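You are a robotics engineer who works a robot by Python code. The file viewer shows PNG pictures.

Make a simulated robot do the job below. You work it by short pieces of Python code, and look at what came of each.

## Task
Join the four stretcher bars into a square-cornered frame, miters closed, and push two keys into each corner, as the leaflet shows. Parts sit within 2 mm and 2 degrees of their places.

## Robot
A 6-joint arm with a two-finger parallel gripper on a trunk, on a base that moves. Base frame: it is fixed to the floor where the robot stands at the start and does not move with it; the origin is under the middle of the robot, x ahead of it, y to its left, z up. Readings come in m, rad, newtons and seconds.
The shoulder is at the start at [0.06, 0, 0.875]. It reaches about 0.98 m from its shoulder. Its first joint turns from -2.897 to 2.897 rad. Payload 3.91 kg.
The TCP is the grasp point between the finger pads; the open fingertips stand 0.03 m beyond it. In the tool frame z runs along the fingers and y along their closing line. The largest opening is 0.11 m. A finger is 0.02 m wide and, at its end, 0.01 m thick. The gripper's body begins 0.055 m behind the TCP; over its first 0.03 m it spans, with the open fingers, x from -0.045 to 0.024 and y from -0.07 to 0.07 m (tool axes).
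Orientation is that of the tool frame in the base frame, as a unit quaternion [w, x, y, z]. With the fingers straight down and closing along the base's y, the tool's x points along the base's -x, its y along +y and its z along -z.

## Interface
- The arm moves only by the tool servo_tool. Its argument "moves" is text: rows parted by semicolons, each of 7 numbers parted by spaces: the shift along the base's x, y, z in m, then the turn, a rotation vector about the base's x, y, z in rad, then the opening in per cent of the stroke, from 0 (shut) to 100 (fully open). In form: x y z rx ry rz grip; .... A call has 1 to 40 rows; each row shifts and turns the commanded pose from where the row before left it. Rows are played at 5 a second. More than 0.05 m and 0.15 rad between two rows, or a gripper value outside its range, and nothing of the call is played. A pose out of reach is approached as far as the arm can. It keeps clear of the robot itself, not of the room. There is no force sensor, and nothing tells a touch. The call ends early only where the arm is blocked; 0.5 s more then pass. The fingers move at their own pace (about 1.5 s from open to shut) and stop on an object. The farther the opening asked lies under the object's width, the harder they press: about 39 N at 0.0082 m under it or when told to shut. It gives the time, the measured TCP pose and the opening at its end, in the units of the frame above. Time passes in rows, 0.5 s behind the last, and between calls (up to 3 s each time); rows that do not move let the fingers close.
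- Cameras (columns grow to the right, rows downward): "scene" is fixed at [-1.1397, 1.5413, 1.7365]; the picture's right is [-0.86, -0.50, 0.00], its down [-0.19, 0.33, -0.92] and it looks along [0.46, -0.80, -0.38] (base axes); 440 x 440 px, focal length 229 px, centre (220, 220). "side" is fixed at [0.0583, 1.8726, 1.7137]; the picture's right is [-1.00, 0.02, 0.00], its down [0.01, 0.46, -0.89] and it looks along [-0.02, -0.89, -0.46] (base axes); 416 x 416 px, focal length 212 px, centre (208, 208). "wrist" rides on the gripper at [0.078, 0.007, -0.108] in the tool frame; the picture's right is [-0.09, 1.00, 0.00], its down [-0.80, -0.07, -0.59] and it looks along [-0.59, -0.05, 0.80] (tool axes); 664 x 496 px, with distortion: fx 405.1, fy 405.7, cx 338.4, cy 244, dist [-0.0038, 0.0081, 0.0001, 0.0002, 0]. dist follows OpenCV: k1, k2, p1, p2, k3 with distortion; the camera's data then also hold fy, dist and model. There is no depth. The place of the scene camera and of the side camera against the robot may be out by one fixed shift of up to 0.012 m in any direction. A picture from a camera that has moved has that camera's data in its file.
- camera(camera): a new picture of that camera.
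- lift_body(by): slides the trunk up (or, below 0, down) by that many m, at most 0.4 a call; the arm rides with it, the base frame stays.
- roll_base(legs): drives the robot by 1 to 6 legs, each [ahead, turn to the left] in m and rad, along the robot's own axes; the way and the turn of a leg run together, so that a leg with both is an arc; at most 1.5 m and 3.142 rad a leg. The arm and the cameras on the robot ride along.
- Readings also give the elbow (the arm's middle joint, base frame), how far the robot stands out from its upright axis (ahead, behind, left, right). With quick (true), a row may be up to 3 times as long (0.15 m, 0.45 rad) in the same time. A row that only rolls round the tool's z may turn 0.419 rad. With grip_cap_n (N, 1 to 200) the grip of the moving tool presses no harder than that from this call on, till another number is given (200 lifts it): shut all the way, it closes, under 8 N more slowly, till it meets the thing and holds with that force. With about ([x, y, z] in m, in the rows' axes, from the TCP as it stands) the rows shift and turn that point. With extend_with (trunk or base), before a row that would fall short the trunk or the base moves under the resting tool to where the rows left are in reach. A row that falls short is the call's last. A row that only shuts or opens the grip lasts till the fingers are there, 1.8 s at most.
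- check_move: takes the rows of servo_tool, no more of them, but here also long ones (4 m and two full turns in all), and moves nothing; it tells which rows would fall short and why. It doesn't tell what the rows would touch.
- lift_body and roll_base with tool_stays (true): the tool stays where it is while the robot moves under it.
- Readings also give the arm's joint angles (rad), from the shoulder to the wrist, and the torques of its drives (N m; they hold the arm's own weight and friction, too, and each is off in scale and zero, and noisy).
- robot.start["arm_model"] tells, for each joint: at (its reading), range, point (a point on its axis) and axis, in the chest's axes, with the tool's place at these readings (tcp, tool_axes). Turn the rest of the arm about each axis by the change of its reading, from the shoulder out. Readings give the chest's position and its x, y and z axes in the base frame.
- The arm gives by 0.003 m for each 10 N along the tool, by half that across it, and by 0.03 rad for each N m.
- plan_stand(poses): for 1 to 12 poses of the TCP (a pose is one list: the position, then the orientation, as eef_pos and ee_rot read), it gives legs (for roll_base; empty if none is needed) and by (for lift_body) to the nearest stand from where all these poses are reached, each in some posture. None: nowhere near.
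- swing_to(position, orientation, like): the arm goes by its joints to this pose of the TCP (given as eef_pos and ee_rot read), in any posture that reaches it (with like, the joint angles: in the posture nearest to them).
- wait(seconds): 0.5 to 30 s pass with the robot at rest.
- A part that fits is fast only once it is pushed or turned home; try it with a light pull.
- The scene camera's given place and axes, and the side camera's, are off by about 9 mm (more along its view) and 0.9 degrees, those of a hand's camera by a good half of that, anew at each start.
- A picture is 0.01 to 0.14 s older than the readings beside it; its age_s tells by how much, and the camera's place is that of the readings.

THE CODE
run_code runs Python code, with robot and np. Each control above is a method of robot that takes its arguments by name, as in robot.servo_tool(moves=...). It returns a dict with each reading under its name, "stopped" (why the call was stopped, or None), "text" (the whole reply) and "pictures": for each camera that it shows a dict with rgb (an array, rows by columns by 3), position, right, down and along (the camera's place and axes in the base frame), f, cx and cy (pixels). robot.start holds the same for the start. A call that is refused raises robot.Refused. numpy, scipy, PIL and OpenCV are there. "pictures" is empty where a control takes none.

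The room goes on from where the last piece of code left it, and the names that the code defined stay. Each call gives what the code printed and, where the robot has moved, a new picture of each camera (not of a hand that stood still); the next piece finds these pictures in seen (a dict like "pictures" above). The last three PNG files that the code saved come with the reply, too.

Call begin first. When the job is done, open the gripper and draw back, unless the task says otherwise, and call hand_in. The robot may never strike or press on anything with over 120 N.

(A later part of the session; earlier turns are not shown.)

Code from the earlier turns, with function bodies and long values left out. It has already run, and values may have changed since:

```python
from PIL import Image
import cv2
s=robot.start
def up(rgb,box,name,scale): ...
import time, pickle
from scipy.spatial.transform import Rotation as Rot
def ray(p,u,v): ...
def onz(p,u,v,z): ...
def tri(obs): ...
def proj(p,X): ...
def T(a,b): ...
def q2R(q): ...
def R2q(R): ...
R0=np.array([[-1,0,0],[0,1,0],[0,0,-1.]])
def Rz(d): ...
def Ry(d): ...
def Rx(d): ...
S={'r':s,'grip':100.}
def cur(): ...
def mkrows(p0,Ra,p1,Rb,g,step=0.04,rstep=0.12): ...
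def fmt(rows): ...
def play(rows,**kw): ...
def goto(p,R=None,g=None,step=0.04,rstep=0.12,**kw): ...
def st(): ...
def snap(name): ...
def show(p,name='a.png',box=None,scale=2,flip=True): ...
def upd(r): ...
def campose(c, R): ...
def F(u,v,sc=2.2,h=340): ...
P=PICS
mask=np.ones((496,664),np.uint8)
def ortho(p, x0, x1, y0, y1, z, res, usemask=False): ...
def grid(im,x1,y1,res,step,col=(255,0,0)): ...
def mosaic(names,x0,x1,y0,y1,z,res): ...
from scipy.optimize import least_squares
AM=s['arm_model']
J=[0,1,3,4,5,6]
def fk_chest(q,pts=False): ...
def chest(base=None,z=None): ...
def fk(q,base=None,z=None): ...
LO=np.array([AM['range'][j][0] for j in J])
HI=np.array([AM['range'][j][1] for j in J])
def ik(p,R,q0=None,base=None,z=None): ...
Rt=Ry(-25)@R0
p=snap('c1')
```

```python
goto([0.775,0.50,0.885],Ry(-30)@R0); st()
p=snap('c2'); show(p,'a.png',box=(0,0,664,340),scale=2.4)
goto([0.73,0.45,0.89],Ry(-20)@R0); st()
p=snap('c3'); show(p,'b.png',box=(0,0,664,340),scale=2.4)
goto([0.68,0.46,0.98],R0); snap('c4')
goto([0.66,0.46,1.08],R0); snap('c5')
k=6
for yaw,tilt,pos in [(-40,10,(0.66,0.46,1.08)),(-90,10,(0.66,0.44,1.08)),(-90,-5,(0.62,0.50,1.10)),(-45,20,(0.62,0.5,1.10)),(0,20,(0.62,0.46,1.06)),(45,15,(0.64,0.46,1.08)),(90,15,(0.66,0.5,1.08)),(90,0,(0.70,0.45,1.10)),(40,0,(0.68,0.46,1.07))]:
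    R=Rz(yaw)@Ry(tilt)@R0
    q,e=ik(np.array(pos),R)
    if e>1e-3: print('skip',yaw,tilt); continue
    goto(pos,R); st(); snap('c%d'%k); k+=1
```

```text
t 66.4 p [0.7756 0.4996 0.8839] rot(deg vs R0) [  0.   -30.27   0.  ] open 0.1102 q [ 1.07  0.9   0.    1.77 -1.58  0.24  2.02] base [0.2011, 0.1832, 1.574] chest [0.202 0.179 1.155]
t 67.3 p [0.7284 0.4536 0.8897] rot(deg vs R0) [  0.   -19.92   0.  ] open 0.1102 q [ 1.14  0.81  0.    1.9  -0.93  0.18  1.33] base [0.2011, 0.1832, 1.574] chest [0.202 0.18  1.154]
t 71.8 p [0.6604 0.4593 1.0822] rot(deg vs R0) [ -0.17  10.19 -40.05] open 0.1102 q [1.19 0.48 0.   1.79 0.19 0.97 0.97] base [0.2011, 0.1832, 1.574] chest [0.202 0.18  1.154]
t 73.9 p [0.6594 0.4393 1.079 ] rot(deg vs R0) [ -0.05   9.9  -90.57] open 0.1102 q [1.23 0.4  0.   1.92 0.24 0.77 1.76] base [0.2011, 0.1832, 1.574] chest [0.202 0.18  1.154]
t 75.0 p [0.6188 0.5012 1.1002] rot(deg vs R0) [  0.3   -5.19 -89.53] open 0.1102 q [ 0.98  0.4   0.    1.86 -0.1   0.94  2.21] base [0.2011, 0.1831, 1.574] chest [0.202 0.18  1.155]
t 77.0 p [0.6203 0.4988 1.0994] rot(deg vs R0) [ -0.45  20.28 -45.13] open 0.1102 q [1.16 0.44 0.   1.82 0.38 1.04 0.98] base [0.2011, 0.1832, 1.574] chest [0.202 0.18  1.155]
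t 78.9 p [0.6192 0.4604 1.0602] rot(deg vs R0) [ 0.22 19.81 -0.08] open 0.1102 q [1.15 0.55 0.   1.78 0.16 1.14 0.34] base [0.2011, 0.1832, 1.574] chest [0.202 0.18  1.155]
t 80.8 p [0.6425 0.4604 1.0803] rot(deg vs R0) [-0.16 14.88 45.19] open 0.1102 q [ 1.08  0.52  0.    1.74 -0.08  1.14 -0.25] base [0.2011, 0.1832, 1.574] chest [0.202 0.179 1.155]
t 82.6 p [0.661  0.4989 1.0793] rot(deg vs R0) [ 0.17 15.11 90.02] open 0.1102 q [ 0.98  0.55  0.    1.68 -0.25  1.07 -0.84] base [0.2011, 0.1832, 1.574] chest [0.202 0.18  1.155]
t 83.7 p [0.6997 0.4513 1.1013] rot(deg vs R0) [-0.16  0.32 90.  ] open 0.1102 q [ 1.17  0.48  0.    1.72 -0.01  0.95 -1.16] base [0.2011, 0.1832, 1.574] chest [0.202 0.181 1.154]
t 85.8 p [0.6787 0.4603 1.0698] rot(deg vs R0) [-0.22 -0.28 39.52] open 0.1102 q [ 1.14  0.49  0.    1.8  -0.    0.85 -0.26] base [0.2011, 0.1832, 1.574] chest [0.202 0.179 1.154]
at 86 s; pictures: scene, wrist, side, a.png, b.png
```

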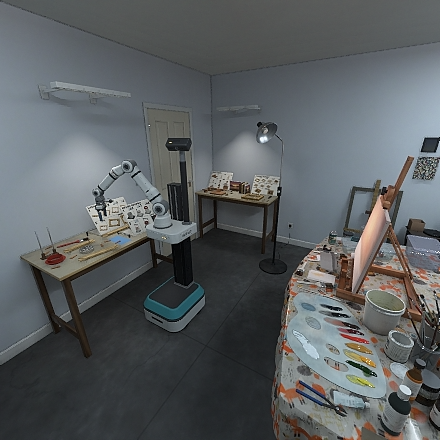

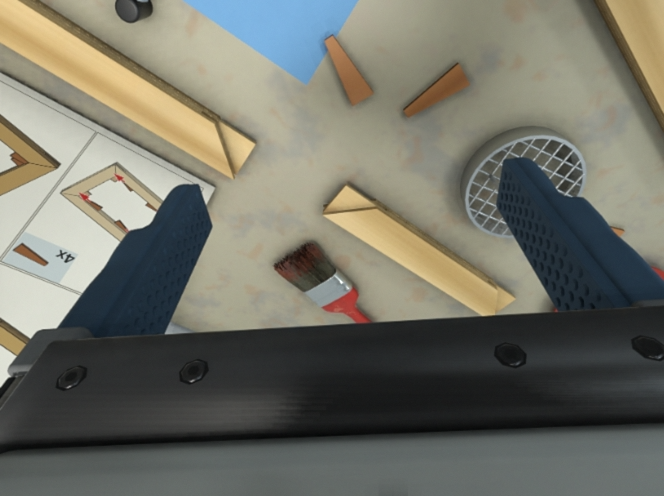

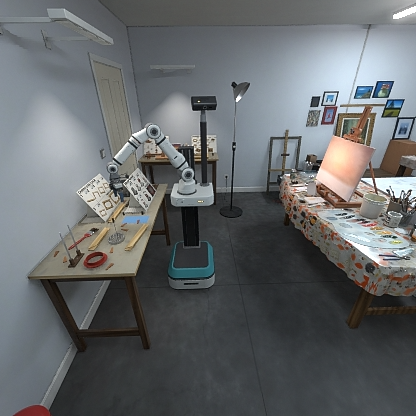

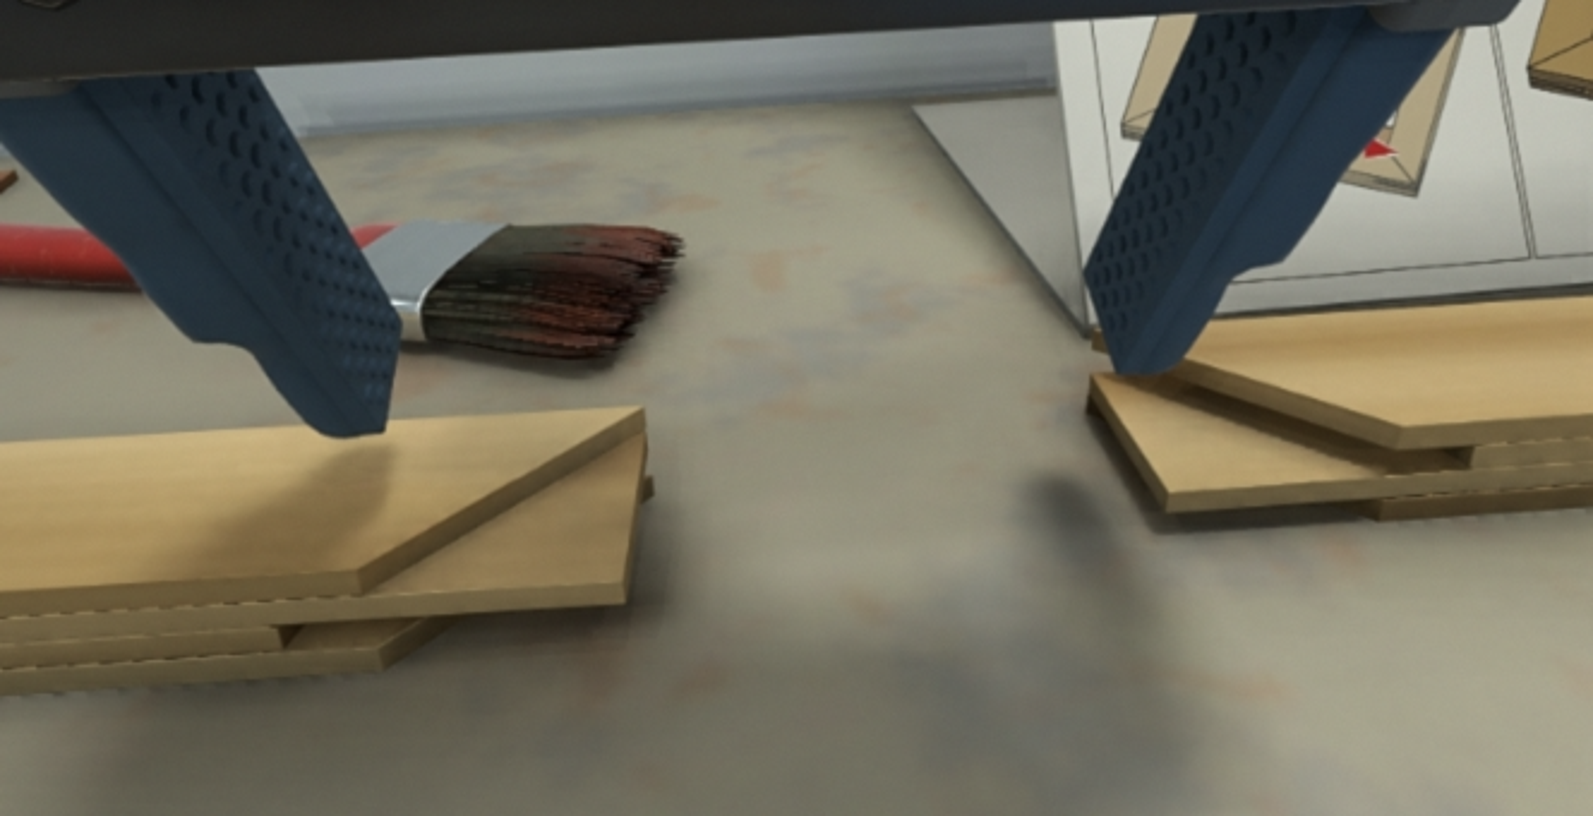

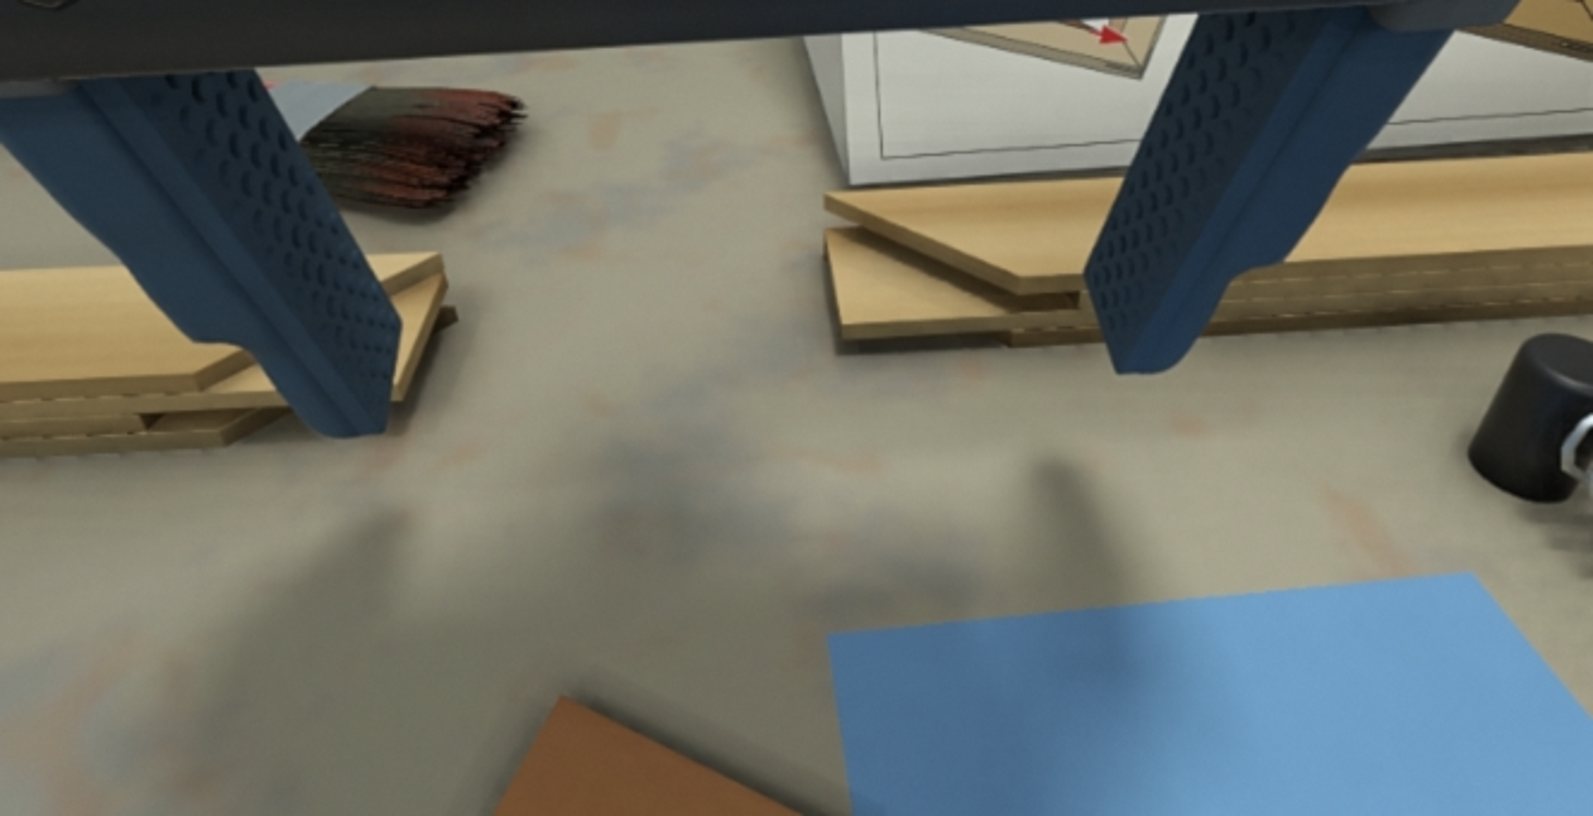

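```python
names=['c%d'%i for i in range(k)]
ZT=0.823
def chroma(rgb):
    f=cv2.GaussianBlur(rgb.astype(np.float32),(0,0),1.0)
    return np.log(f[...,0]+5)-np.log(f[...,2]+5)
ims=[]
for n in ['c0','c5','c6','c7','c10','c12']:
    im,m,d=ortho(P[n],0.5,0.9,0.25,0.7,ZT,0.001,True)
    c=chroma(im); c=np.clip((c-np.median(c[m>0]))*600+128,0,255)*m
    ims.append(c.astype(np.uint8))
Image.fromarray(np.vstack([np.hstack(ims[:3]),np.hstack(ims[3:])])).save('a.png')
```

```text
at 86 s; pictures: a.png
```

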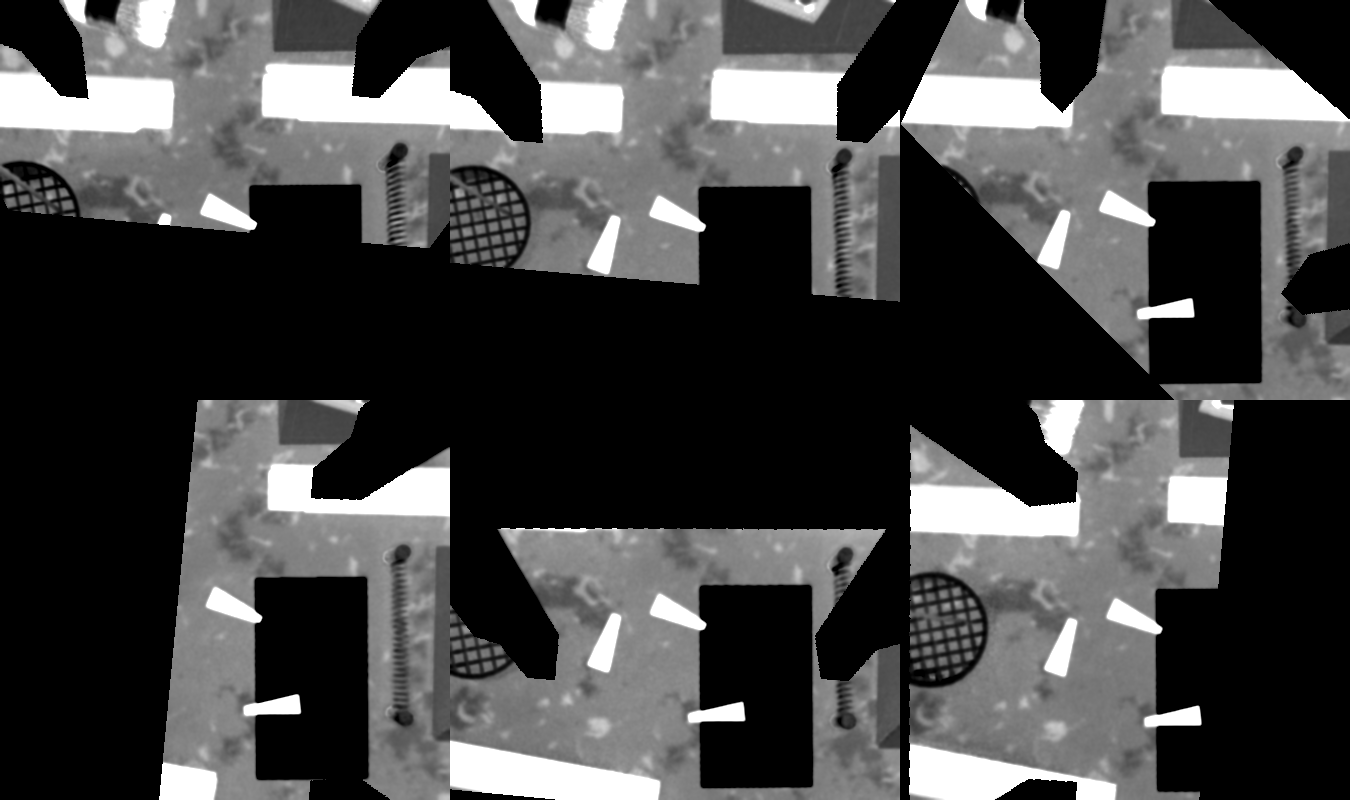

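```python
X0,X1,Y0,Y1,RES=0.46,1.07,0.2,1.0,0.001
def tablemap(p,z=None):
    im,m,d=ortho(p,X0,X1,Y0,Y1,ZT if z is None else z,RES,True)
    c=chroma(im); med=np.median(c[(m>0)&(c>0.0)&(c<0.35)]); c=c-med
    g=im.astype(np.float32).mean(2); gg=np.hypot(cv2.Sobel(g,cv2.CV_32F,1,0),cv2.Sobel(g,cv2.CV_32F,0,1))/8
    ok=(m>0)&(c>-0.17)&(c<0.22)&(gg<4)
    ok=cv2.erode(ok.astype(np.uint8),np.ones((5,5),np.uint8))
    # exclude leaflets
    xs=X1-np.arange(ok.shape[0])*RES; ys=Y1-np.arange(ok.shape[1])*RES
    ok[np.ix_(xs>0.84,ys<0.45)]=0; ok[:,ys<0.29]=0
    return c,ok
def match(ca,oka,cb,okb,h=14,sr=16,stepg=14):
    out=[]
    ok2=cv2.erode(oka,np.ones((2*h+1,2*h+1),np.uint8),borderValue=0)
    okb2=cv2.erode(okb,np.ones((2*h+1,2*h+1),np.uint8),borderValue=0)
    ev=cv2.cornerMinEigenVal(cv2.GaussianBlur(ca,(0,0),1.2),2*h+1)
    H,W=ca.shape
    for r in range(h+sr,H-h-sr,stepg):
        for c in range(h+sr,W-h-sr,stepg):
            if not ok2[r,c] or not okb2[r,c]: continue
            t=ca[r-h:r+h+1,c-h:c+h+1]
            if t.std()<0.014: continue
            m=cv2.matchTemplate(cb[r-h-sr:r+h+sr+1,c-h-sr:c+h+sr+1],t,cv2.TM_CCOEFF_NORMED)
            i,j=np.unravel_index(m.argmax(),m.shape)
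            if m[i,j]<0.9 or i in(0,2*sr) or j in(0,2*sr) or not okb2[r+i-sr,c+j-sr]: continue
            gx=np.array([m[i+1,j]-m[i-1,j],m[i,j+1]-m[i,j-1]])/2
            Hh=np.array([[m[i+1,j]+m[i-1,j]-2*m[i,j],(m[i+1,j+1]+m[i-1,j-1]-m[i+1,j-1]-m[i-1,j+1])/4],[0,m[i,j+1]+m[i,j-1]-2*m[i,j]]]);Hh[1,0]=Hh[0,1]
            if np.linalg.eigvalsh(Hh).max()>-0.008: continue
            d=-np.linalg.solve(Hh,gx)
            out.append((r,c,r+i-sr+d[0],c+j-sr+d[1]))
    return np.array(out).reshape(-1,4)
names=['c%d'%i for i in range(k)]+['s3','s4','s5','s6']
TM={n:tablemap(P[n]) for n in names}
def rc2w(r,c): return np.stack([X1-r*RES,Y1-c*RES,np.full(len(r),ZT)],1)
M=[]
for i,a in enumerate(names):
    for b in names[i+1:]:
        m=match(*TM[a],*TM[b])
        if len(m)>=2: M.append((a,b,proj(P[a],rc2w(m[:,0],m[:,1])),proj(P[b],rc2w(m[:,2],m[:,3]))))
print(len(M),sum(len(m[2]) for m in M))
def camC(p): return np.stack([p['right'],p['down'],p['along']],1)
def orthoC(p):
    U,_,V=np.linalg.svd(camC(p)); return U@V
def normpts(p,uv):
    K=np.array([[p['f'],0,p['cx']],[0,p['fy'],p['cy']],[0,0,1]])
    xy=cv2.undistortPoints(np.asarray(uv,float).reshape(-1,1,2),K,np.array(p['dist'])).reshape(-1,2); return np.c_[xy,np.ones(len(xy))]
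MN=[(a,b,normpts(P[a],u),normpts(P[b],v)) for a,b,u,v in M]
def resid(x,per=False,sig=(0.0007,0.0015)):
    dR=Rot.from_rotvec(x[:3]).as_matrix();poses={}
    for i,n in enumerate(names):
        C=orthoC(P[n]);o=P[n]['position']+C@x[3:6];C=C@dR
        if per: e=x[7+6*i:13+6*i];o=o+e[:3];C=Rot.from_rotvec(e[3:]).as_matrix()@C
        poses[n]=(o,C)
    out=[]
    def hit(n,d):
        o,C=poses[n];d=d@C.T;return o[:2]+d[:,:2]*((x[6]-o[2])/d[:,2])[:,None]
    for a,b,u,v in MN: out.append((hit(a,u)-hit(b,v)).ravel()/0.0004)
    if per: e=x[7:].reshape(-1,6);out+= [e[:,:3].ravel()/sig[0],e[:,3:].ravel()/sig[1]]
    return np.concatenate(out)
r1=least_squares(resid,np.r_[np.zeros(6),ZT],loss='soft_l1',x_scale=0.001)
print(r1.x,np.sqrt(np.mean(r1.fun**2))*0.4,np.median(np.abs(r1.fun))*0.4)
r2=least_squares(lambda x:resid(x,True),np.r_[r1.x,np.zeros(6*len(names))],loss='soft_l1',x_scale=0.001)
print(r2.x[:7],np.sqrt(np.mean(r2.fun**2))*0.4,np.median(np.abs(r2.fun))*0.4)
for n,e in zip(names,r2.x[7:].reshape(-1,6)): print(n,(e*1000).round(2),((P[n]['tcp']+P[n]['R']@np.array([0.0773,0.007,-0.108])-P[n]['position'])*1000).round(1))
```

```text
156 4361
[-0.0046 -0.0079 -0.0024 -0.0021 -0.0016  0.0043  0.8184] 1.2689262002998973 0.7727687876131206
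[-0.0037 -0.0047 -0.0019 -0.003  -0.0009  0.0051  0.8201] 0.2212090815321297 0.11765720461212603
c0 [-0.83 -0.    0.24  0.21  2.65 -0.55] [-0.4  0.2  1.1]
c1 [-1.35  0.6   0.05 -0.1  -2.    0.2 ] [0.6 1.7 1.2]
c2 [ 0.34  0.25  1.3  -0.08  0.29  0.95] [ 2.5 -0.2  0.4]
c3 [0.28 0.6  0.24 0.72 0.31 0.7 ] [1.3 1.  0.3]
c4 [-0.38 -0.01  0.43  1.47  0.05  1.28] [-0.7  0.6  0.8]
c5 [ 1.13 -0.01  0.   -0.22  0.73 -0.55] [ 1.2 -0.3 -0.3]
c6 [ 0.02 -0.9   0.19  1.09 -0.15 -0.36] [ 0.1 -0.7  1.1]
c7 [-0.48  2.2  -0.22  1.56 -0.19 -1.31] [-1.3  0.3  0.7]
c8 [ 1.1   0.51 -0.31 -0.5   0.61  1.61] [ 0.7  0.2 -0.5]
c9 [ 0.42  0.25  0.56  0.21 -1.24  0.31] [0.6 0.7 1.1]
c10 [ 0.55  0.34 -0.87 -0.28 -1.56  0.29] [-0.5 -0.6 -0.5]
c11 [ 0.46 -0.47 -0.26 -0.05 -0.94  0.41] [ 0.6  1.1 -0.1]
c12 [-0.08 -0.57  0.71 -0.25 -1.14 -0.39] [-0.4 -0.5 -0.1]
c13 [-0.41  0.09  1.01  0.19 -1.35 -0.79] [-0.4 -0.2  1.3]
c14 [-0.12  1.21 -0.18  0.08 -1.71  0.34] [-0.1  2.   0.7]
s3 [ 0.01 -0.98 -0.91  0.89 -0.33  0.95] [0.1 0.7 0.1]
s4 [ 0.25 -0.75 -0.38  0.19 -1.03 -0.55] [ 0.4 -0.3  0.7]
s5 [-0.69 -0.4  -0.47 -1.57  0.5  -1.  ] [-0.6  0.9 -0.8]
s6 [-0.28 -1.39 -0.6  -0.32  2.08 -0.65] [ 0.2 -2.2  0.5]
at 86 s; pictures: none, as the robot has not moved
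```

```python
allp=[P[n] for n in P]
tn=np.mean([p['R'].T@(p['position']-p['tcp']) for p in allp],0)
Cn=Rot.from_matrix([p['R'].T@orthoC(p) for p in allp]).mean().as_matrix()
print(tn,Cn.T)
def toolmeas(p):
    Ra=orthoC(p)@Cn.T; Rm=Rot.from_matrix([Ra,p['R']]).mean().as_matrix()
    return 0.5*(p['position']-Rm@tn+p['tcp']),Rm
for n in P: P[n]['tm'],P[n]['Rm']=toolmeas(P[n])
def resid2(x,ret=False):
    Ct=Cn@Rot.from_rotvec(x[:3]).as_matrix();tt=tn+x[3:6];poses={}
    E=x[7:].reshape(-1,6);Rs_=Rot.from_rotvec(E[:,3:]).as_matrix()
    for i,n in enumerate(names):
        R=Rs_[i]@P[n]['Rm'];t=P[n]['tm']+E[i,:3]
        poses[n]=(t+R@tt,R@Ct,t,R)
    if ret: return poses,Ct,tt
    out=[]
    def hit(n,d):
        o,C=poses[n][:2];d=d@C.T;return o[:2]+d[:,:2]*((x[6]-o[2])/d[:,2])[:,None]
    for a,b,u,v in MN: out.append((hit(a,u)-hit(b,v)).ravel()/(0.0025*(poses[a][0][2]+poses[b][0][2]-2*x[6])/2))
    out+= [E[:,:3].ravel()/0.0005,E[:,3:].ravel()/0.001]
    return np.concatenate(out)
r3=least_squares(resid2,np.r_[np.zeros(6),0.82,np.zeros(6*len(names))],loss='soft_l1',x_scale=0.001)
cov=np.linalg.inv(r3.jac.T@r3.jac)
print(r3.x[:7],np.sqrt(np.diag(cov))[:7]); print(r3.x[7:].reshape(-1,6).std(0)*1000)
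poses,CT,TT=resid2(r3.x,True); print(TT,CT.T)
```

```text
[ 0.0776  0.0068 -0.1079] [[-0.0875  0.9962 -0.0002]
 [-0.8011 -0.0705 -0.5944]
 [-0.5921 -0.0518  0.8042]]
[-0.0036 -0.0058 -0.0009 -0.0014 -0.0029  0.003   0.8202] [0.0005 0.0007 0.0009 0.0003 0.0003 0.0006 0.0007]
[0.3164 0.534  0.4308 0.5395 0.5965 0.6849]
[ 0.0762  0.0038 -0.1049] [[-0.0902  0.9959  0.005 ]
 [-0.799  -0.0694 -0.5973]
 [-0.5945 -0.0579  0.802 ]]
at 86 s; pictures: none, as the robot has not moved
```

```python
ZT=0.8202
def setpose(p,t,R):
    if 'raw' not in p: p['raw']={k_:p[k_] for k_ in ('position','right','down','along')}
    C=R@CT; p['position']=t+R@TT; p['right'],p['down'],p['along']=C[:,0],C[:,1],C[:,2]; p['t'],p['Rt']=t,R
for n in P:
    if n in poses: setpose(P[n],poses[n][2],poses[n][3])
    else: setpose(P[n],P[n]['tm'],P[n]['Rm'])
def gmask(op):
    # gripper mask for any opening
    m=np.ones((496,664),np.uint8)
    cv2.fillPoly(m,[np.array([(0,335),(664,298),(664,496),(0,496)])],0)
    pc={'position':TT,'right':CT[:,0],'down':CT[:,1],'along':CT[:,2],'f':405.1,'fy':405.7,'cx':338.4,'cy':244.}
    for sg in(-1,1):
        pts=[(x,sg*(op/2+y),z) for x in(-0.0125,0.0125) for y,z in((-0.002,0.032),(0.012,0.032),(0.021,0.0),(0.024,-0.05),(-0.002,-0.05))]
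        cv2.fillPoly(m,[cv2.convexHull(proj(pc,np.array(pts)).astype(np.int32))],0)
    return m
p=P['c3'];im=cv2.resize(p['rgb'],None,fx=3,fy=3,interpolation=cv2.INTER_CUBIC)
for sg in(-1,1):
    for x in(-0.01,0.01):
        for y in (0.055,0.065):
            uv=proj(p,p['t']+p['Rt']@np.array([x,sg*y,0.03]))[0]; cv2.circle(im,tuple(((uv+0.5)*3-0.5).round().astype(int)),3,(255,0,0),-1)
gm=cv2.resize(gmask(0.11),None,fx=3,fy=3,interpolation=cv2.INTER_NEAREST); im[cv2.Canny(gm*255,50,100)>0]=(0,255,0)
Image.fromarray(im[350:1100]).save('a.png')
```

```text
at 86 s; pictures: a.png
```

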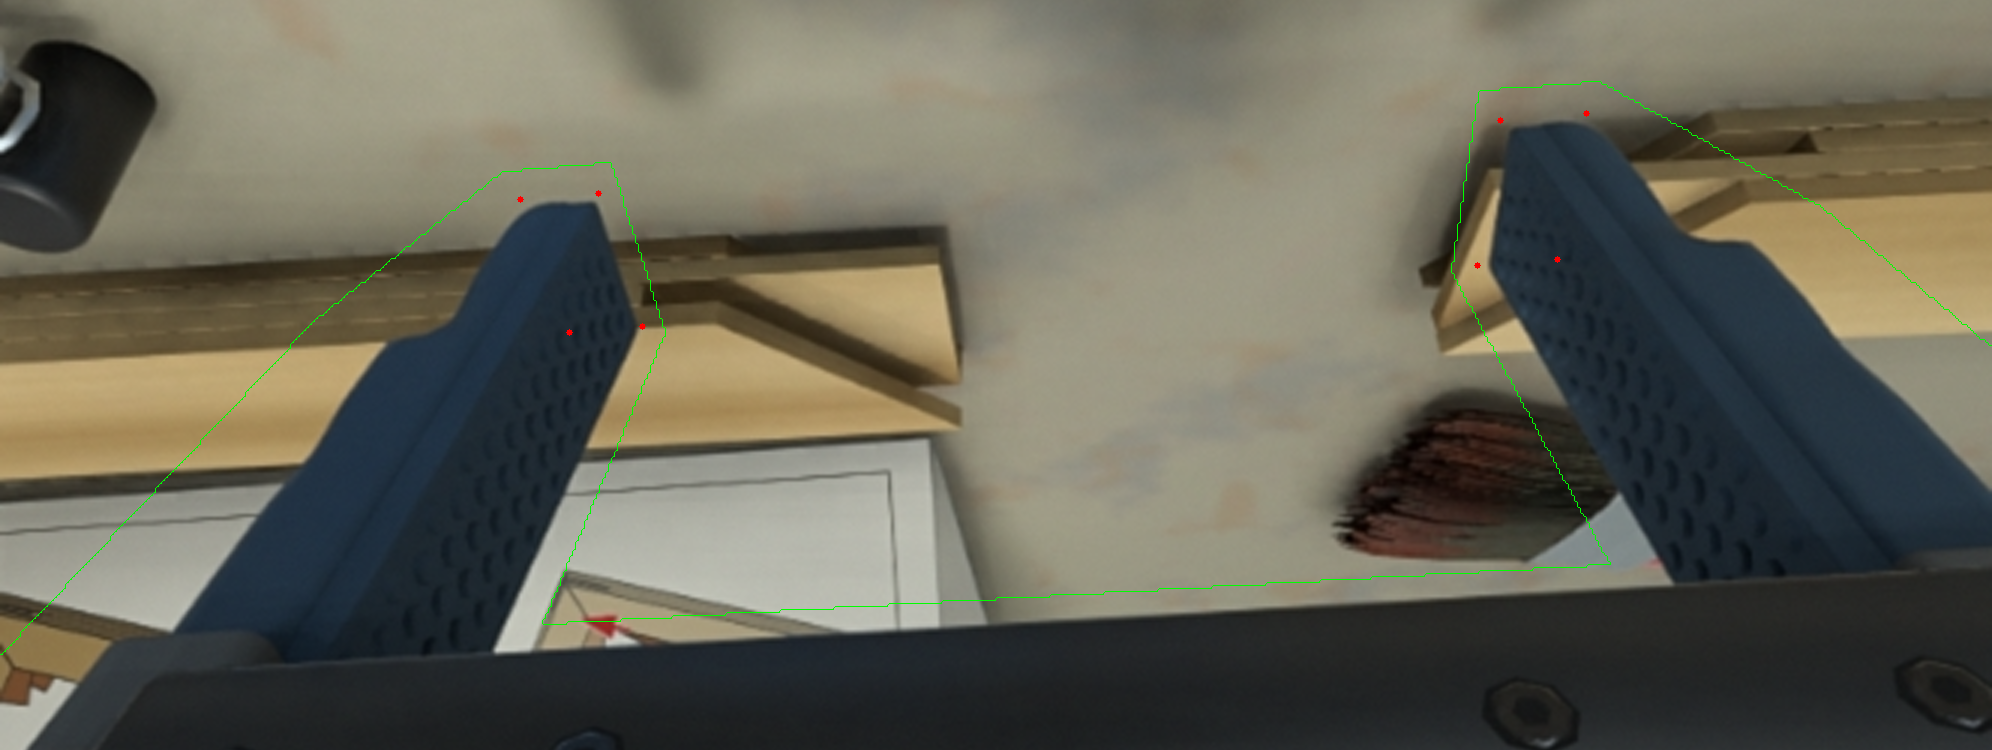

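```python
X0,X1,Y0,Y1,RES=0.46,1.07,0.28,0.98,0.0007
def tablemap(p,z=None):
    global mask
    mask=gmask(p.get('open',0.11))
    q=dict(p); 
    h=p['position'][2]-ZT
    sg=np.clip(0.5*RES/(h/405*1.2),0.01,3)
    q['rgb']=cv2.GaussianBlur(p['rgb'].astype(np.float32),(0,0),max(sg,0.5))
    im,m,d=ortho(q,X0,X1,Y0,Y1,ZT,RES,True)
    xs=X1-np.arange(m.shape[0])*RES; ys=Y1-np.arange(m.shape[1])*RES
    front=((xs[:,None]-p['position'][0])*p['along'][0]+(ys[None]-p['position'][1])*p['along'][1]-h*p['along'][2])>0.03
    m=m*front*(d<2.2*h)
    c=chroma(np.clip(im,0,255)); sel=(m>0)&(c>0.0)&(c<0.35); med=np.median(c[sel]) if sel.any() else 0; c=c-med
    g=im.mean(2); gg=np.hypot(cv2.Sobel(g,cv2.CV_32F,1,0),cv2.Sobel(g,cv2.CV_32F,0,1))/8
    ok=(m>0)&(c>-0.17)&(c<0.22)&(gg<3)&(g>45)
    ok=cv2.erode(ok.astype(np.uint8),np.ones((7,7),np.uint8))
    ok[np.ix_(xs>0.84,ys<0.45)]=0; ok[xs<0.47]=0
    w=ok.astype(np.float32); lp=cv2.GaussianBlur(c*w,(0,0),14)/(cv2.GaussianBlur(w,(0,0),14)+1e-6)
    return (c*w).astype(np.float32),ok,(1/(d*d+h*h)).astype(np.float32)
MAP={}
def addmap(p,wt=1.):
    c,ok,w=tablemap(p); w=w*np.clip(cv2.distanceTransform(ok,cv2.DIST_L2,3)/25,0,1)*wt
    if not MAP: MAP['s']=np.zeros_like(c);MAP['w']=np.zeros_like(c)
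    MAP['s']+=c*w;MAP['w']+=w; MAP['c']=(MAP['s']/(MAP['w']+1e-9)).astype(np.float32);MAP['ok']=(MAP['w']>0.01).astype(np.uint8)
for n in names: addmap(P[n])
Image.fromarray((np.clip(MAP['c']*700+128,0,255)*MAP['ok']).astype(np.uint8)).save('a.png')
def localize(p,verbose=False):
    t0,Rm=p['tm'],p['Rm']; setpose(p,t0,Rm); x=np.zeros(6)
    c,ok,_=tablemap(p)
    m=match(c,ok,MAP['c'],MAP['ok'],h=14,sr=8,stepg=10)
    p['nm']=len(m)
    if len(m)<4:
        p['sd']=np.r_[[0.5]*3,[1.]*3]; return p
    uv=proj(p,rc2w(m[:,0],m[:,1])); W=rc2w(m[:,2],m[:,3]); d=normpts(p,uv); h=p['position'][2]-ZT
    def f(x):
        R=Rot.from_rotvec(x[3:]).as_matrix()@Rm;o=t0+x[:3]+R@TT;dd=d@(R@CT).T
        return np.r_[(o[:2]+dd[:,:2]*((ZT-o[2])/dd[:,2])[:,None]-W[:,:2]).ravel()/(0.00025+0.0006*h),x[:3]/0.0006,x[3:]/0.001]
    r=least_squares(f,x,loss='soft_l1',x_scale=0.001)
    setpose(p,t0+r.x[:3],Rot.from_rotvec(r.x[3:]).as_matrix()@Rm)
    p['sd']=np.sqrt(np.diag(np.linalg.inv(r.jac.T@r.jac)))*1000
    if verbose: print('n',len(m),'corr',(r.x*1000).round(2),'sd',p['sd'].round(2),'med',np.median(np.abs(r.fun[:-6])).round(2))
    return p
t=time.time()
for n in ['c1','c2','c3','c4','c7','s2']:
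    q=dict(P[n]); localize(q,True); print('   diff to BA',((q['t']-P[n]['t'])*1000).round(2))
print(time.time()-t)
```

```text
n 101 corr [-0.95 -0.43 -0.68 -0.49  0.15  0.39] sd [0.1  0.09 0.13 0.84 0.62 0.54] med 0.18
   diff to BA [-0.14 -0.04  0.21]
n 61 corr [0.21 0.38 0.59 0.23 0.22 0.27] sd [0.18 0.09 0.19 0.92 0.89 0.7 ] med 0.15
   diff to BA [ 0.07  0.05 -0.12]
code10:16: RuntimeWarning: overflow encountered in cast
  uv=proj(p,W).reshape(*X.shape,2).astype(np.float32)
n 120 corr [ 0.28 -0.14 -0.08  0.36 -0.2   1.36] sd [0.1  0.09 0.12 0.75 0.48 0.53] med 0.19
   diff to BA [ 0.05 -0.08 -0.05]
n 124 corr [ 0.05  0.14 -0.12  0.11 -0.38  0.65] sd [0.13 0.18 0.18 0.87 0.75 0.53] med 0.17
   diff to BA [-0.06  0.08 -0.01]
n 113 corr [-0.1   1.67 -0.33  0.64  0.09 -0.02] sd [0.23 0.3  0.15 1.11 0.75 0.38] med 0.17
   diff to BA [ 0.08  0.01 -0.02]
n 155 corr [-0.11  0.28 -0.45 -0.52  0.26 -0.82] sd [0.31 0.33 0.28 0.89 0.76 0.41] med 0.22
   diff to BA [-0.11  0.28 -0.45]
4.130438327789307
at 86 s; pictures: a.png
```

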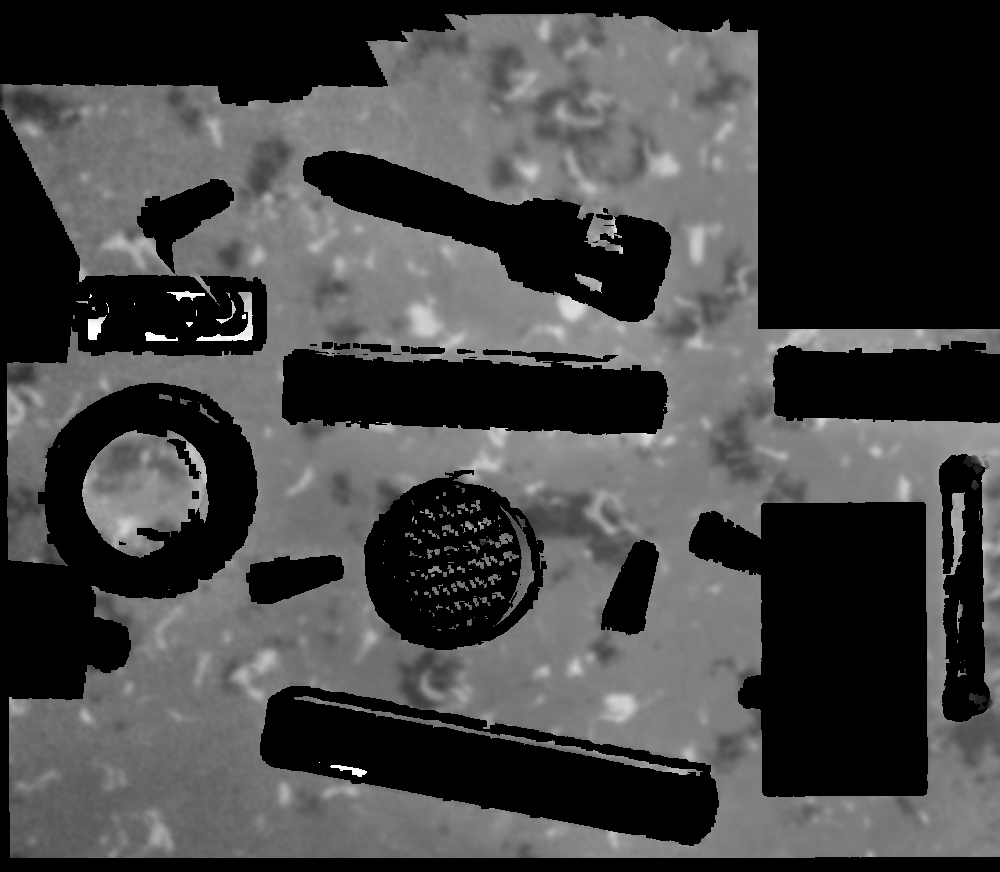

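```python
G=lambda u,v:F(u,v,2.4,340)
pts={'C top outer':[('c2',643,406),('c1',569,393),('c3',441,253)],
'C top inner':[('c2',357,569),('c1',307,548),('c3',198,373)],
'C tongue top':[('c2',625,582),('c1',543,556)],
'C tongue bot':[('c2',625,603),('c1',543,574)],
'C skin bot':[('c2',383,670),('c1',334,627),('c3',224,444)],
'C slot end bot':[('c2',281,648),('c1',247,610),('c3',146,431)],
'B top outer':[('c1',985,321),('c3',826,193)],
'B top inner':[('c2',1399,427),('c1',1230,419),('c3',1019,277)],
'B tongue top':[('c2',1169,493),('c1',1029,475),('c3',842,324)],
'B tongue bot':[('c2',1167,513),('c1',1028,492),('c3',842,340)],
'B slot end bot':[('c2',1471,468),('c1',1295,454),('c3',1078,309)],
'B skin bot':[('c2',1378,521),('c1',1215,496),('c3',1010,347)]}
for n,o in pts.items():
    X,res=tri([(P[a],*G(u,v)) for a,u,v in o]); print(n,((X-[0,0,ZT])*1000).round(1),(res*1000).round(2))
def planeview(p,o,ex,ey,a0,a1,b0,b1,res):
    A,B=np.meshgrid(np.arange(a0,a1,res),np.arange(b1,b0,-res))
    W=np.array(o)+A[...,None]*np.array(ex)+B[...,None]*np.array(ey)
    uv=proj(p,W.reshape(-1,3)).reshape(*A.shape,2).astype(np.float32)
    return cv2.remap(p['rgb'],uv[...,0],uv[...,1],cv2.INTER_CUBIC)
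ims=[grid(ortho(P[n],0.75,0.84,0.36,0.62,ZT+0.018,0.0003),0.84,0.62,0.0003,0.02) for n in ['c4','c5','c12','c13','c7','c14']]
Image.fromarray(np.vstack([np.hstack(ims[i:i+2]) for i in(0,2,4)])).save('a.png')
```

```text
C top outer [806.4 520.8  19.2] [0.15 0.06 0.1 ]
C top inner [772.7 561.3  17. ] [0.11 0.35 0.32]
C tongue top [771.4 522.6  11.2] [0.04 0.04]
C tongue bot [769.6 522.7   8.9] [0.05 0.05]
C skin bot [767.9 559.1   2.5] [0.25 0.09 0.17]
C slot end bot [771.2 574.5   4.9] [0.09 0.16 0.16]
B top outer [820.  432.   19.5] [0.29 0.29]
B top inner [782.1 395.6  19.1] [0.17 0.25 0.1 ]
B tongue top [782.4 433.2   9.5] [0.07 0.08 0.15]
B tongue bot [782.1 433.1   5.5] [0.04 0.06 0.02]
B slot end bot [780.8 382.   10.4] [0.09 0.16 0.07]
B skin bot [781.6 395.6   0.3] [0.16 0.14 0.02]
at 86 s; pictures: a.png
```

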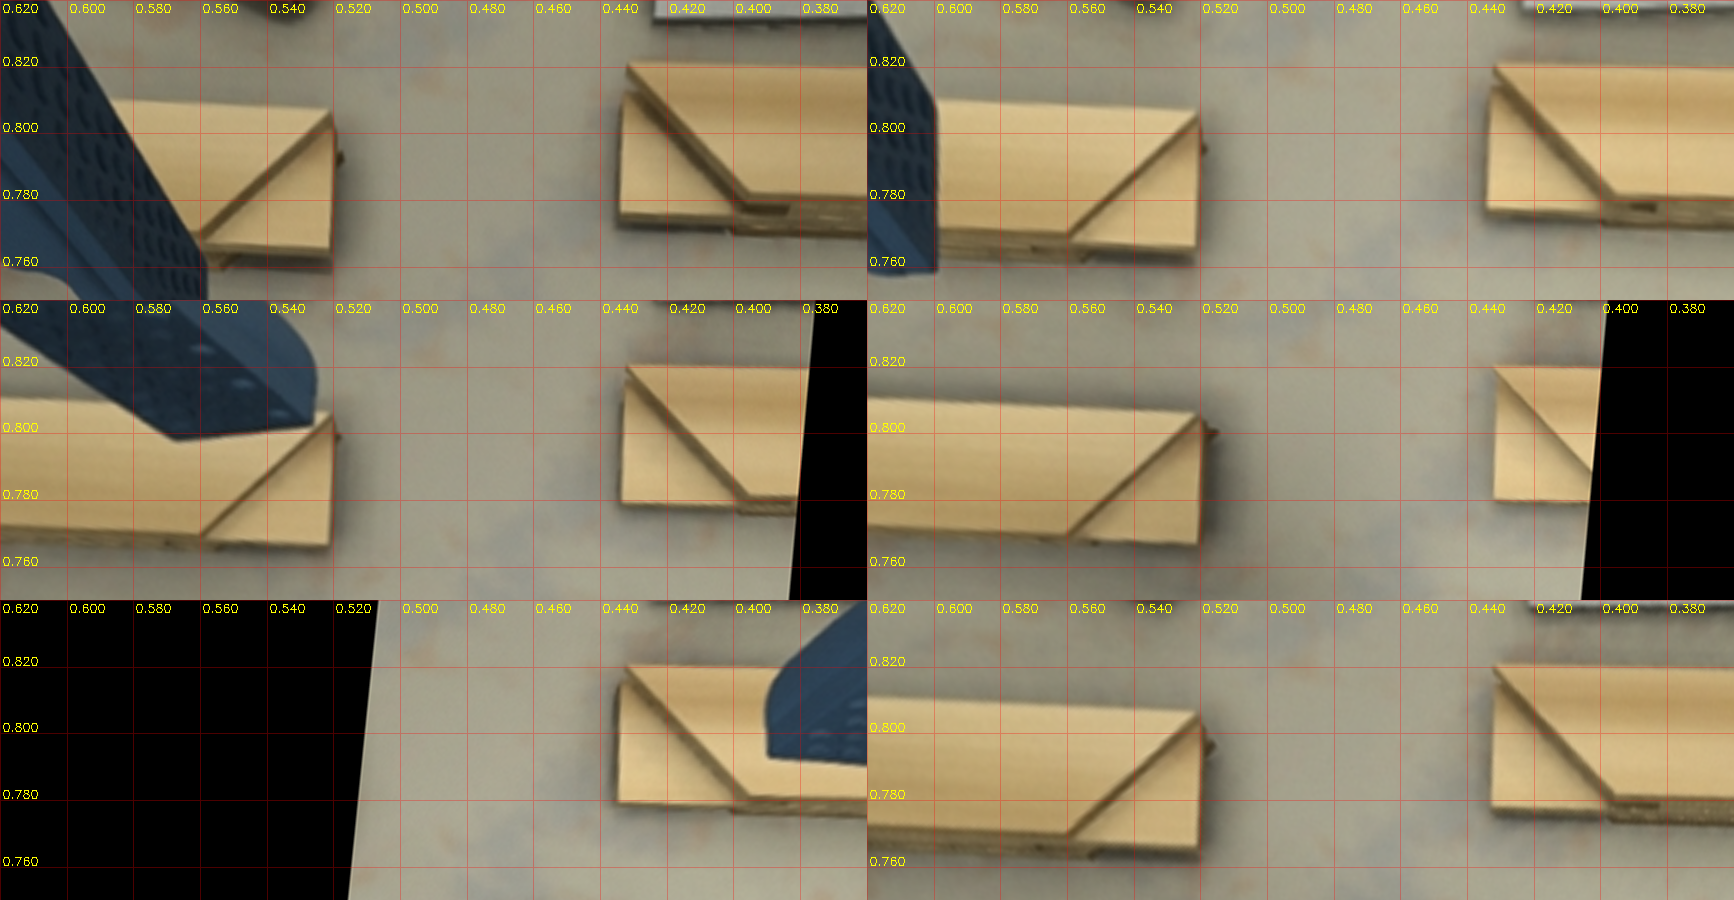

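```python
from scipy.ndimage import map_coordinates
def imgf(p):
    if 'fl' not in p: p['fl']=cv2.GaussianBlur(p['rgb'].astype(np.float32),(0,0),0.6); p['gm']=gmask(p.get('open',0.11))
    return p['fl']
def findedges(p,segs,rng,thr=4,dens=4,usemask=True):
    fl=imgf(p);out=[]
    ts=np.arange(-rng-1,rng+1.01,0.25)
    for si,(A,B) in enumerate(segs):
        if min((A-p['position'])@p['along'],(B-p['position'])@p['along'])<0.03:
            continue
        n=int(np.clip(np.linalg.norm(np.diff(proj(p,np.array([A,B])),axis=0))/dens,3,80))
        tt=np.linspace(0,1,n+2)[1:-1]
        Xs=A+tt[:,None]*(B-A); uv=proj(p,Xs); tg=proj(p,Xs+1e-3*(B-A))-uv; tg/=np.linalg.norm(tg,axis=1)[:,None]; nr=np.c_[-tg[:,1],tg[:,0]]
        for t_,u,nn,tn_ in zip(tt,uv,nr,tg):
            if not(rng+3<u[0]<660-rng and 3<u[1]<490): continue
            if usemask and not p['gm'][int(u[1]),int(u[0])]: continue
            prof=0
            for o in(-1,0,1):
                c=u+ts[:,None]*nn+o*tn_
                prof=prof+np.stack([map_coordinates(fl[...,ch],[c[:,1],c[:,0]],order=1,mode='nearest') for ch in range(3)],1)/3
            g=np.linalg.norm(prof[8:]-prof[:-8],axis=1)/2/1.732; tc=ts[4:-4]
            i=np.argmax(g*np.exp(-0.5*(tc/(0.8*rng))**2))
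            while 0<i<len(g)-1 and max(g[i-1],g[i+1])>g[i]: i+=1 if g[i+1]>g[i-1] else -1
            if g[i]<thr or i in(0,len(g)-1): continue
            lo,hi=max(0,i-4),min(len(g),i+5); w=np.clip(g[lo:hi]-0.7*g[i],0,None)
            out.append((si,t_,*(u+nn*(w@tc[lo:hi])/w.sum()),*nn))
    return np.array(out).reshape(-1,6)
def fitmodel(segf,x0,pics,free=None,rngs=(7,3,1.8),prior=None,thr=4,usemask=True):
    x=np.array(x0,float); free=list(range(len(x))) if free is None else free
    for rng in rngs:
        E=[findedges(p,segf(x,p),rng,thr,usemask=usemask) for p in pics]; xs0=x.copy()
        def f(z):
            xx=x.copy();xx[free]=z;out=[]
            for p,e in zip(pics,E):
                if not len(e): continue
                sg=np.array(segf(xx,p));si=e[:,0].astype(int);Xs=sg[si,0]+e[:,1:2]*(sg[si,1]-sg[si,0])
                out.append(((proj(p,Xs)-e[:,2:4])*e[:,4:6]).sum(1)/0.4)
            out.append((z-np.array(x0)[free])/(np.array(prior)[free] if prior is not None else 0.05))
            return np.concatenate(out)
        r=least_squares(f,x[free],loss='cauchy' if rng<4 else 'soft_l1',x_scale=0.001); x[free]=r.x
    sd=np.sqrt(np.diag(np.linalg.pinv(r.jac.T@r.jac)))
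    return x,dict(n=sum(len(e) for e in E),med=round(float(np.median(np.abs(r.fun))*0.4),2),sd=(sd*1000).round(2))
def barT(b):
    c,s_=np.cos(b[2]),np.sin(b[2]); return lambda u,v,z:np.array([b[0]+c*u-s_*v,b[1]+s_*u+c*v,ZT+z])
def barsegs(b,p=None,tong=True):
    L,W,H=b[3:6];T_=barT(b)
    a,bb,c,d=T_(-L/2+W,0,H),T_(L/2-W,0,H),T_(L/2,W,H),T_(-L/2,W,H)
    def cut(A,B,n): return [(A+(B-A)*i/n,A+(B-A)*(i+1)/n) for i in range(n)]
    o=cut(a,bb,4)+cut(d,c,4)+[(bb,c),(a,d)]
    if tong: o+=[(T_(L/2,0,.74*H),T_(L/2,W*.8,.74*H)),(T_(-L/2,0,.49*H),T_(-L/2,W*.7,.49*H))]
    return o
def overlay(p,segs,name,box=None,scale=3,col=(255,0,0),flip=True):
    im=cv2.resize(p['rgb'],None,fx=scale,fy=scale,interpolation=cv2.INTER_CUBIC)
    for A,B in segs:
        Xs=A+np.linspace(0,1,10)[:,None]*(B-A); Xs=Xs[(Xs-p['position'])@p['along']>0.03]
        if len(Xs)<2: continue
        uv=(proj(p,Xs)+0.5)*scale-0.5
        cv2.polylines(im,[(np.clip(uv,-1e4,1e4)*16).astype(np.int32)],False,col,1,cv2.LINE_AA,4)
    if box is None: box=(0,0,664,345)
    im=im[int(box[1]*scale):int(box[3]*scale),int(box[0]*scale):int(box[2]*scale)]
    if flip: im=im[::-1,::-1]
    if name: Image.fromarray(np.ascontiguousarray(im)).save(name)
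    return im
for n in ['s0','s1','s2']: localize(P[n])
bC,i=fitmodel(barsegs,[0.775,0.648,-np.pi/2-0.05,0.254,0.038,0.019],[P[n] for n in ['c0','c1','c2','c3','c4','c5','c11','c12','c13','c14','s5','s6']]);print(bC,i)
bB,i=fitmodel(barsegs,[0.777,0.28,-np.pi/2-0.035,0.304,0.038,0.019],[P[n] for n in ['c0','c1','c2','c3','c4','c5','c6','c7','c12','c14','s2','s6']]);print(bB,i)
ims=[]
for b,ns,a0,a1 in[(bC,['c1','c2','c3'],0.06,0.135),(bB,['c1','c2','c3'],-0.16,-0.085)]:
    T_=barT(b);row=[]
    for n in ns:
        im=planeview(P[n],T_(0,0,0),T_(1,0,0)-T_(0,0,0),[0,0,1],a0,a1,-0.003,0.024,0.0001).copy()[:270,:749]
        for z in range(0,22):
            r=int((0.024-z/1000)/0.0001); cv2.line(im,(0,r),(20 if z%5==0 else 8,r),(255,0,0),1);cv2.line(im,(748,r),(728 if z%5==0 else 740,r),(255,0,0),1)
        for u in np.arange(a0,a1,0.005): c=int(round((u-a0)/0.0001)); cv2.line(im,(c,255),(c,269),(255,0,0),1); cv2.putText(im,'%d'%round(u*1000),(c+2,266),0,0.35,(0,0,255),1)
        row.append(im)
    ims.append(np.vstack(row))
Image.fromarray(np.hstack(ims)).save('a.png')
overlay(P['c2'],barsegs(bC)+barsegs(bB),'b.png',scale=2.4)
```

```text
[ 0.7735  0.6486 -1.6156  0.253   0.0378  0.0198] {'n': 1027, 'med': 0.09, 'sd': array([0.03, 0.06, 0.28, 0.11, 0.03, 0.03])}
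[ 0.7781  0.2816 -1.5961  0.3036  0.0379  0.0199] {'n': 1183, 'med': 0.09, 'sd': array([0.03, 0.06, 0.21, 0.13, 0.03, 0.03])}
at 86 s; pictures: a.png, b.png
```

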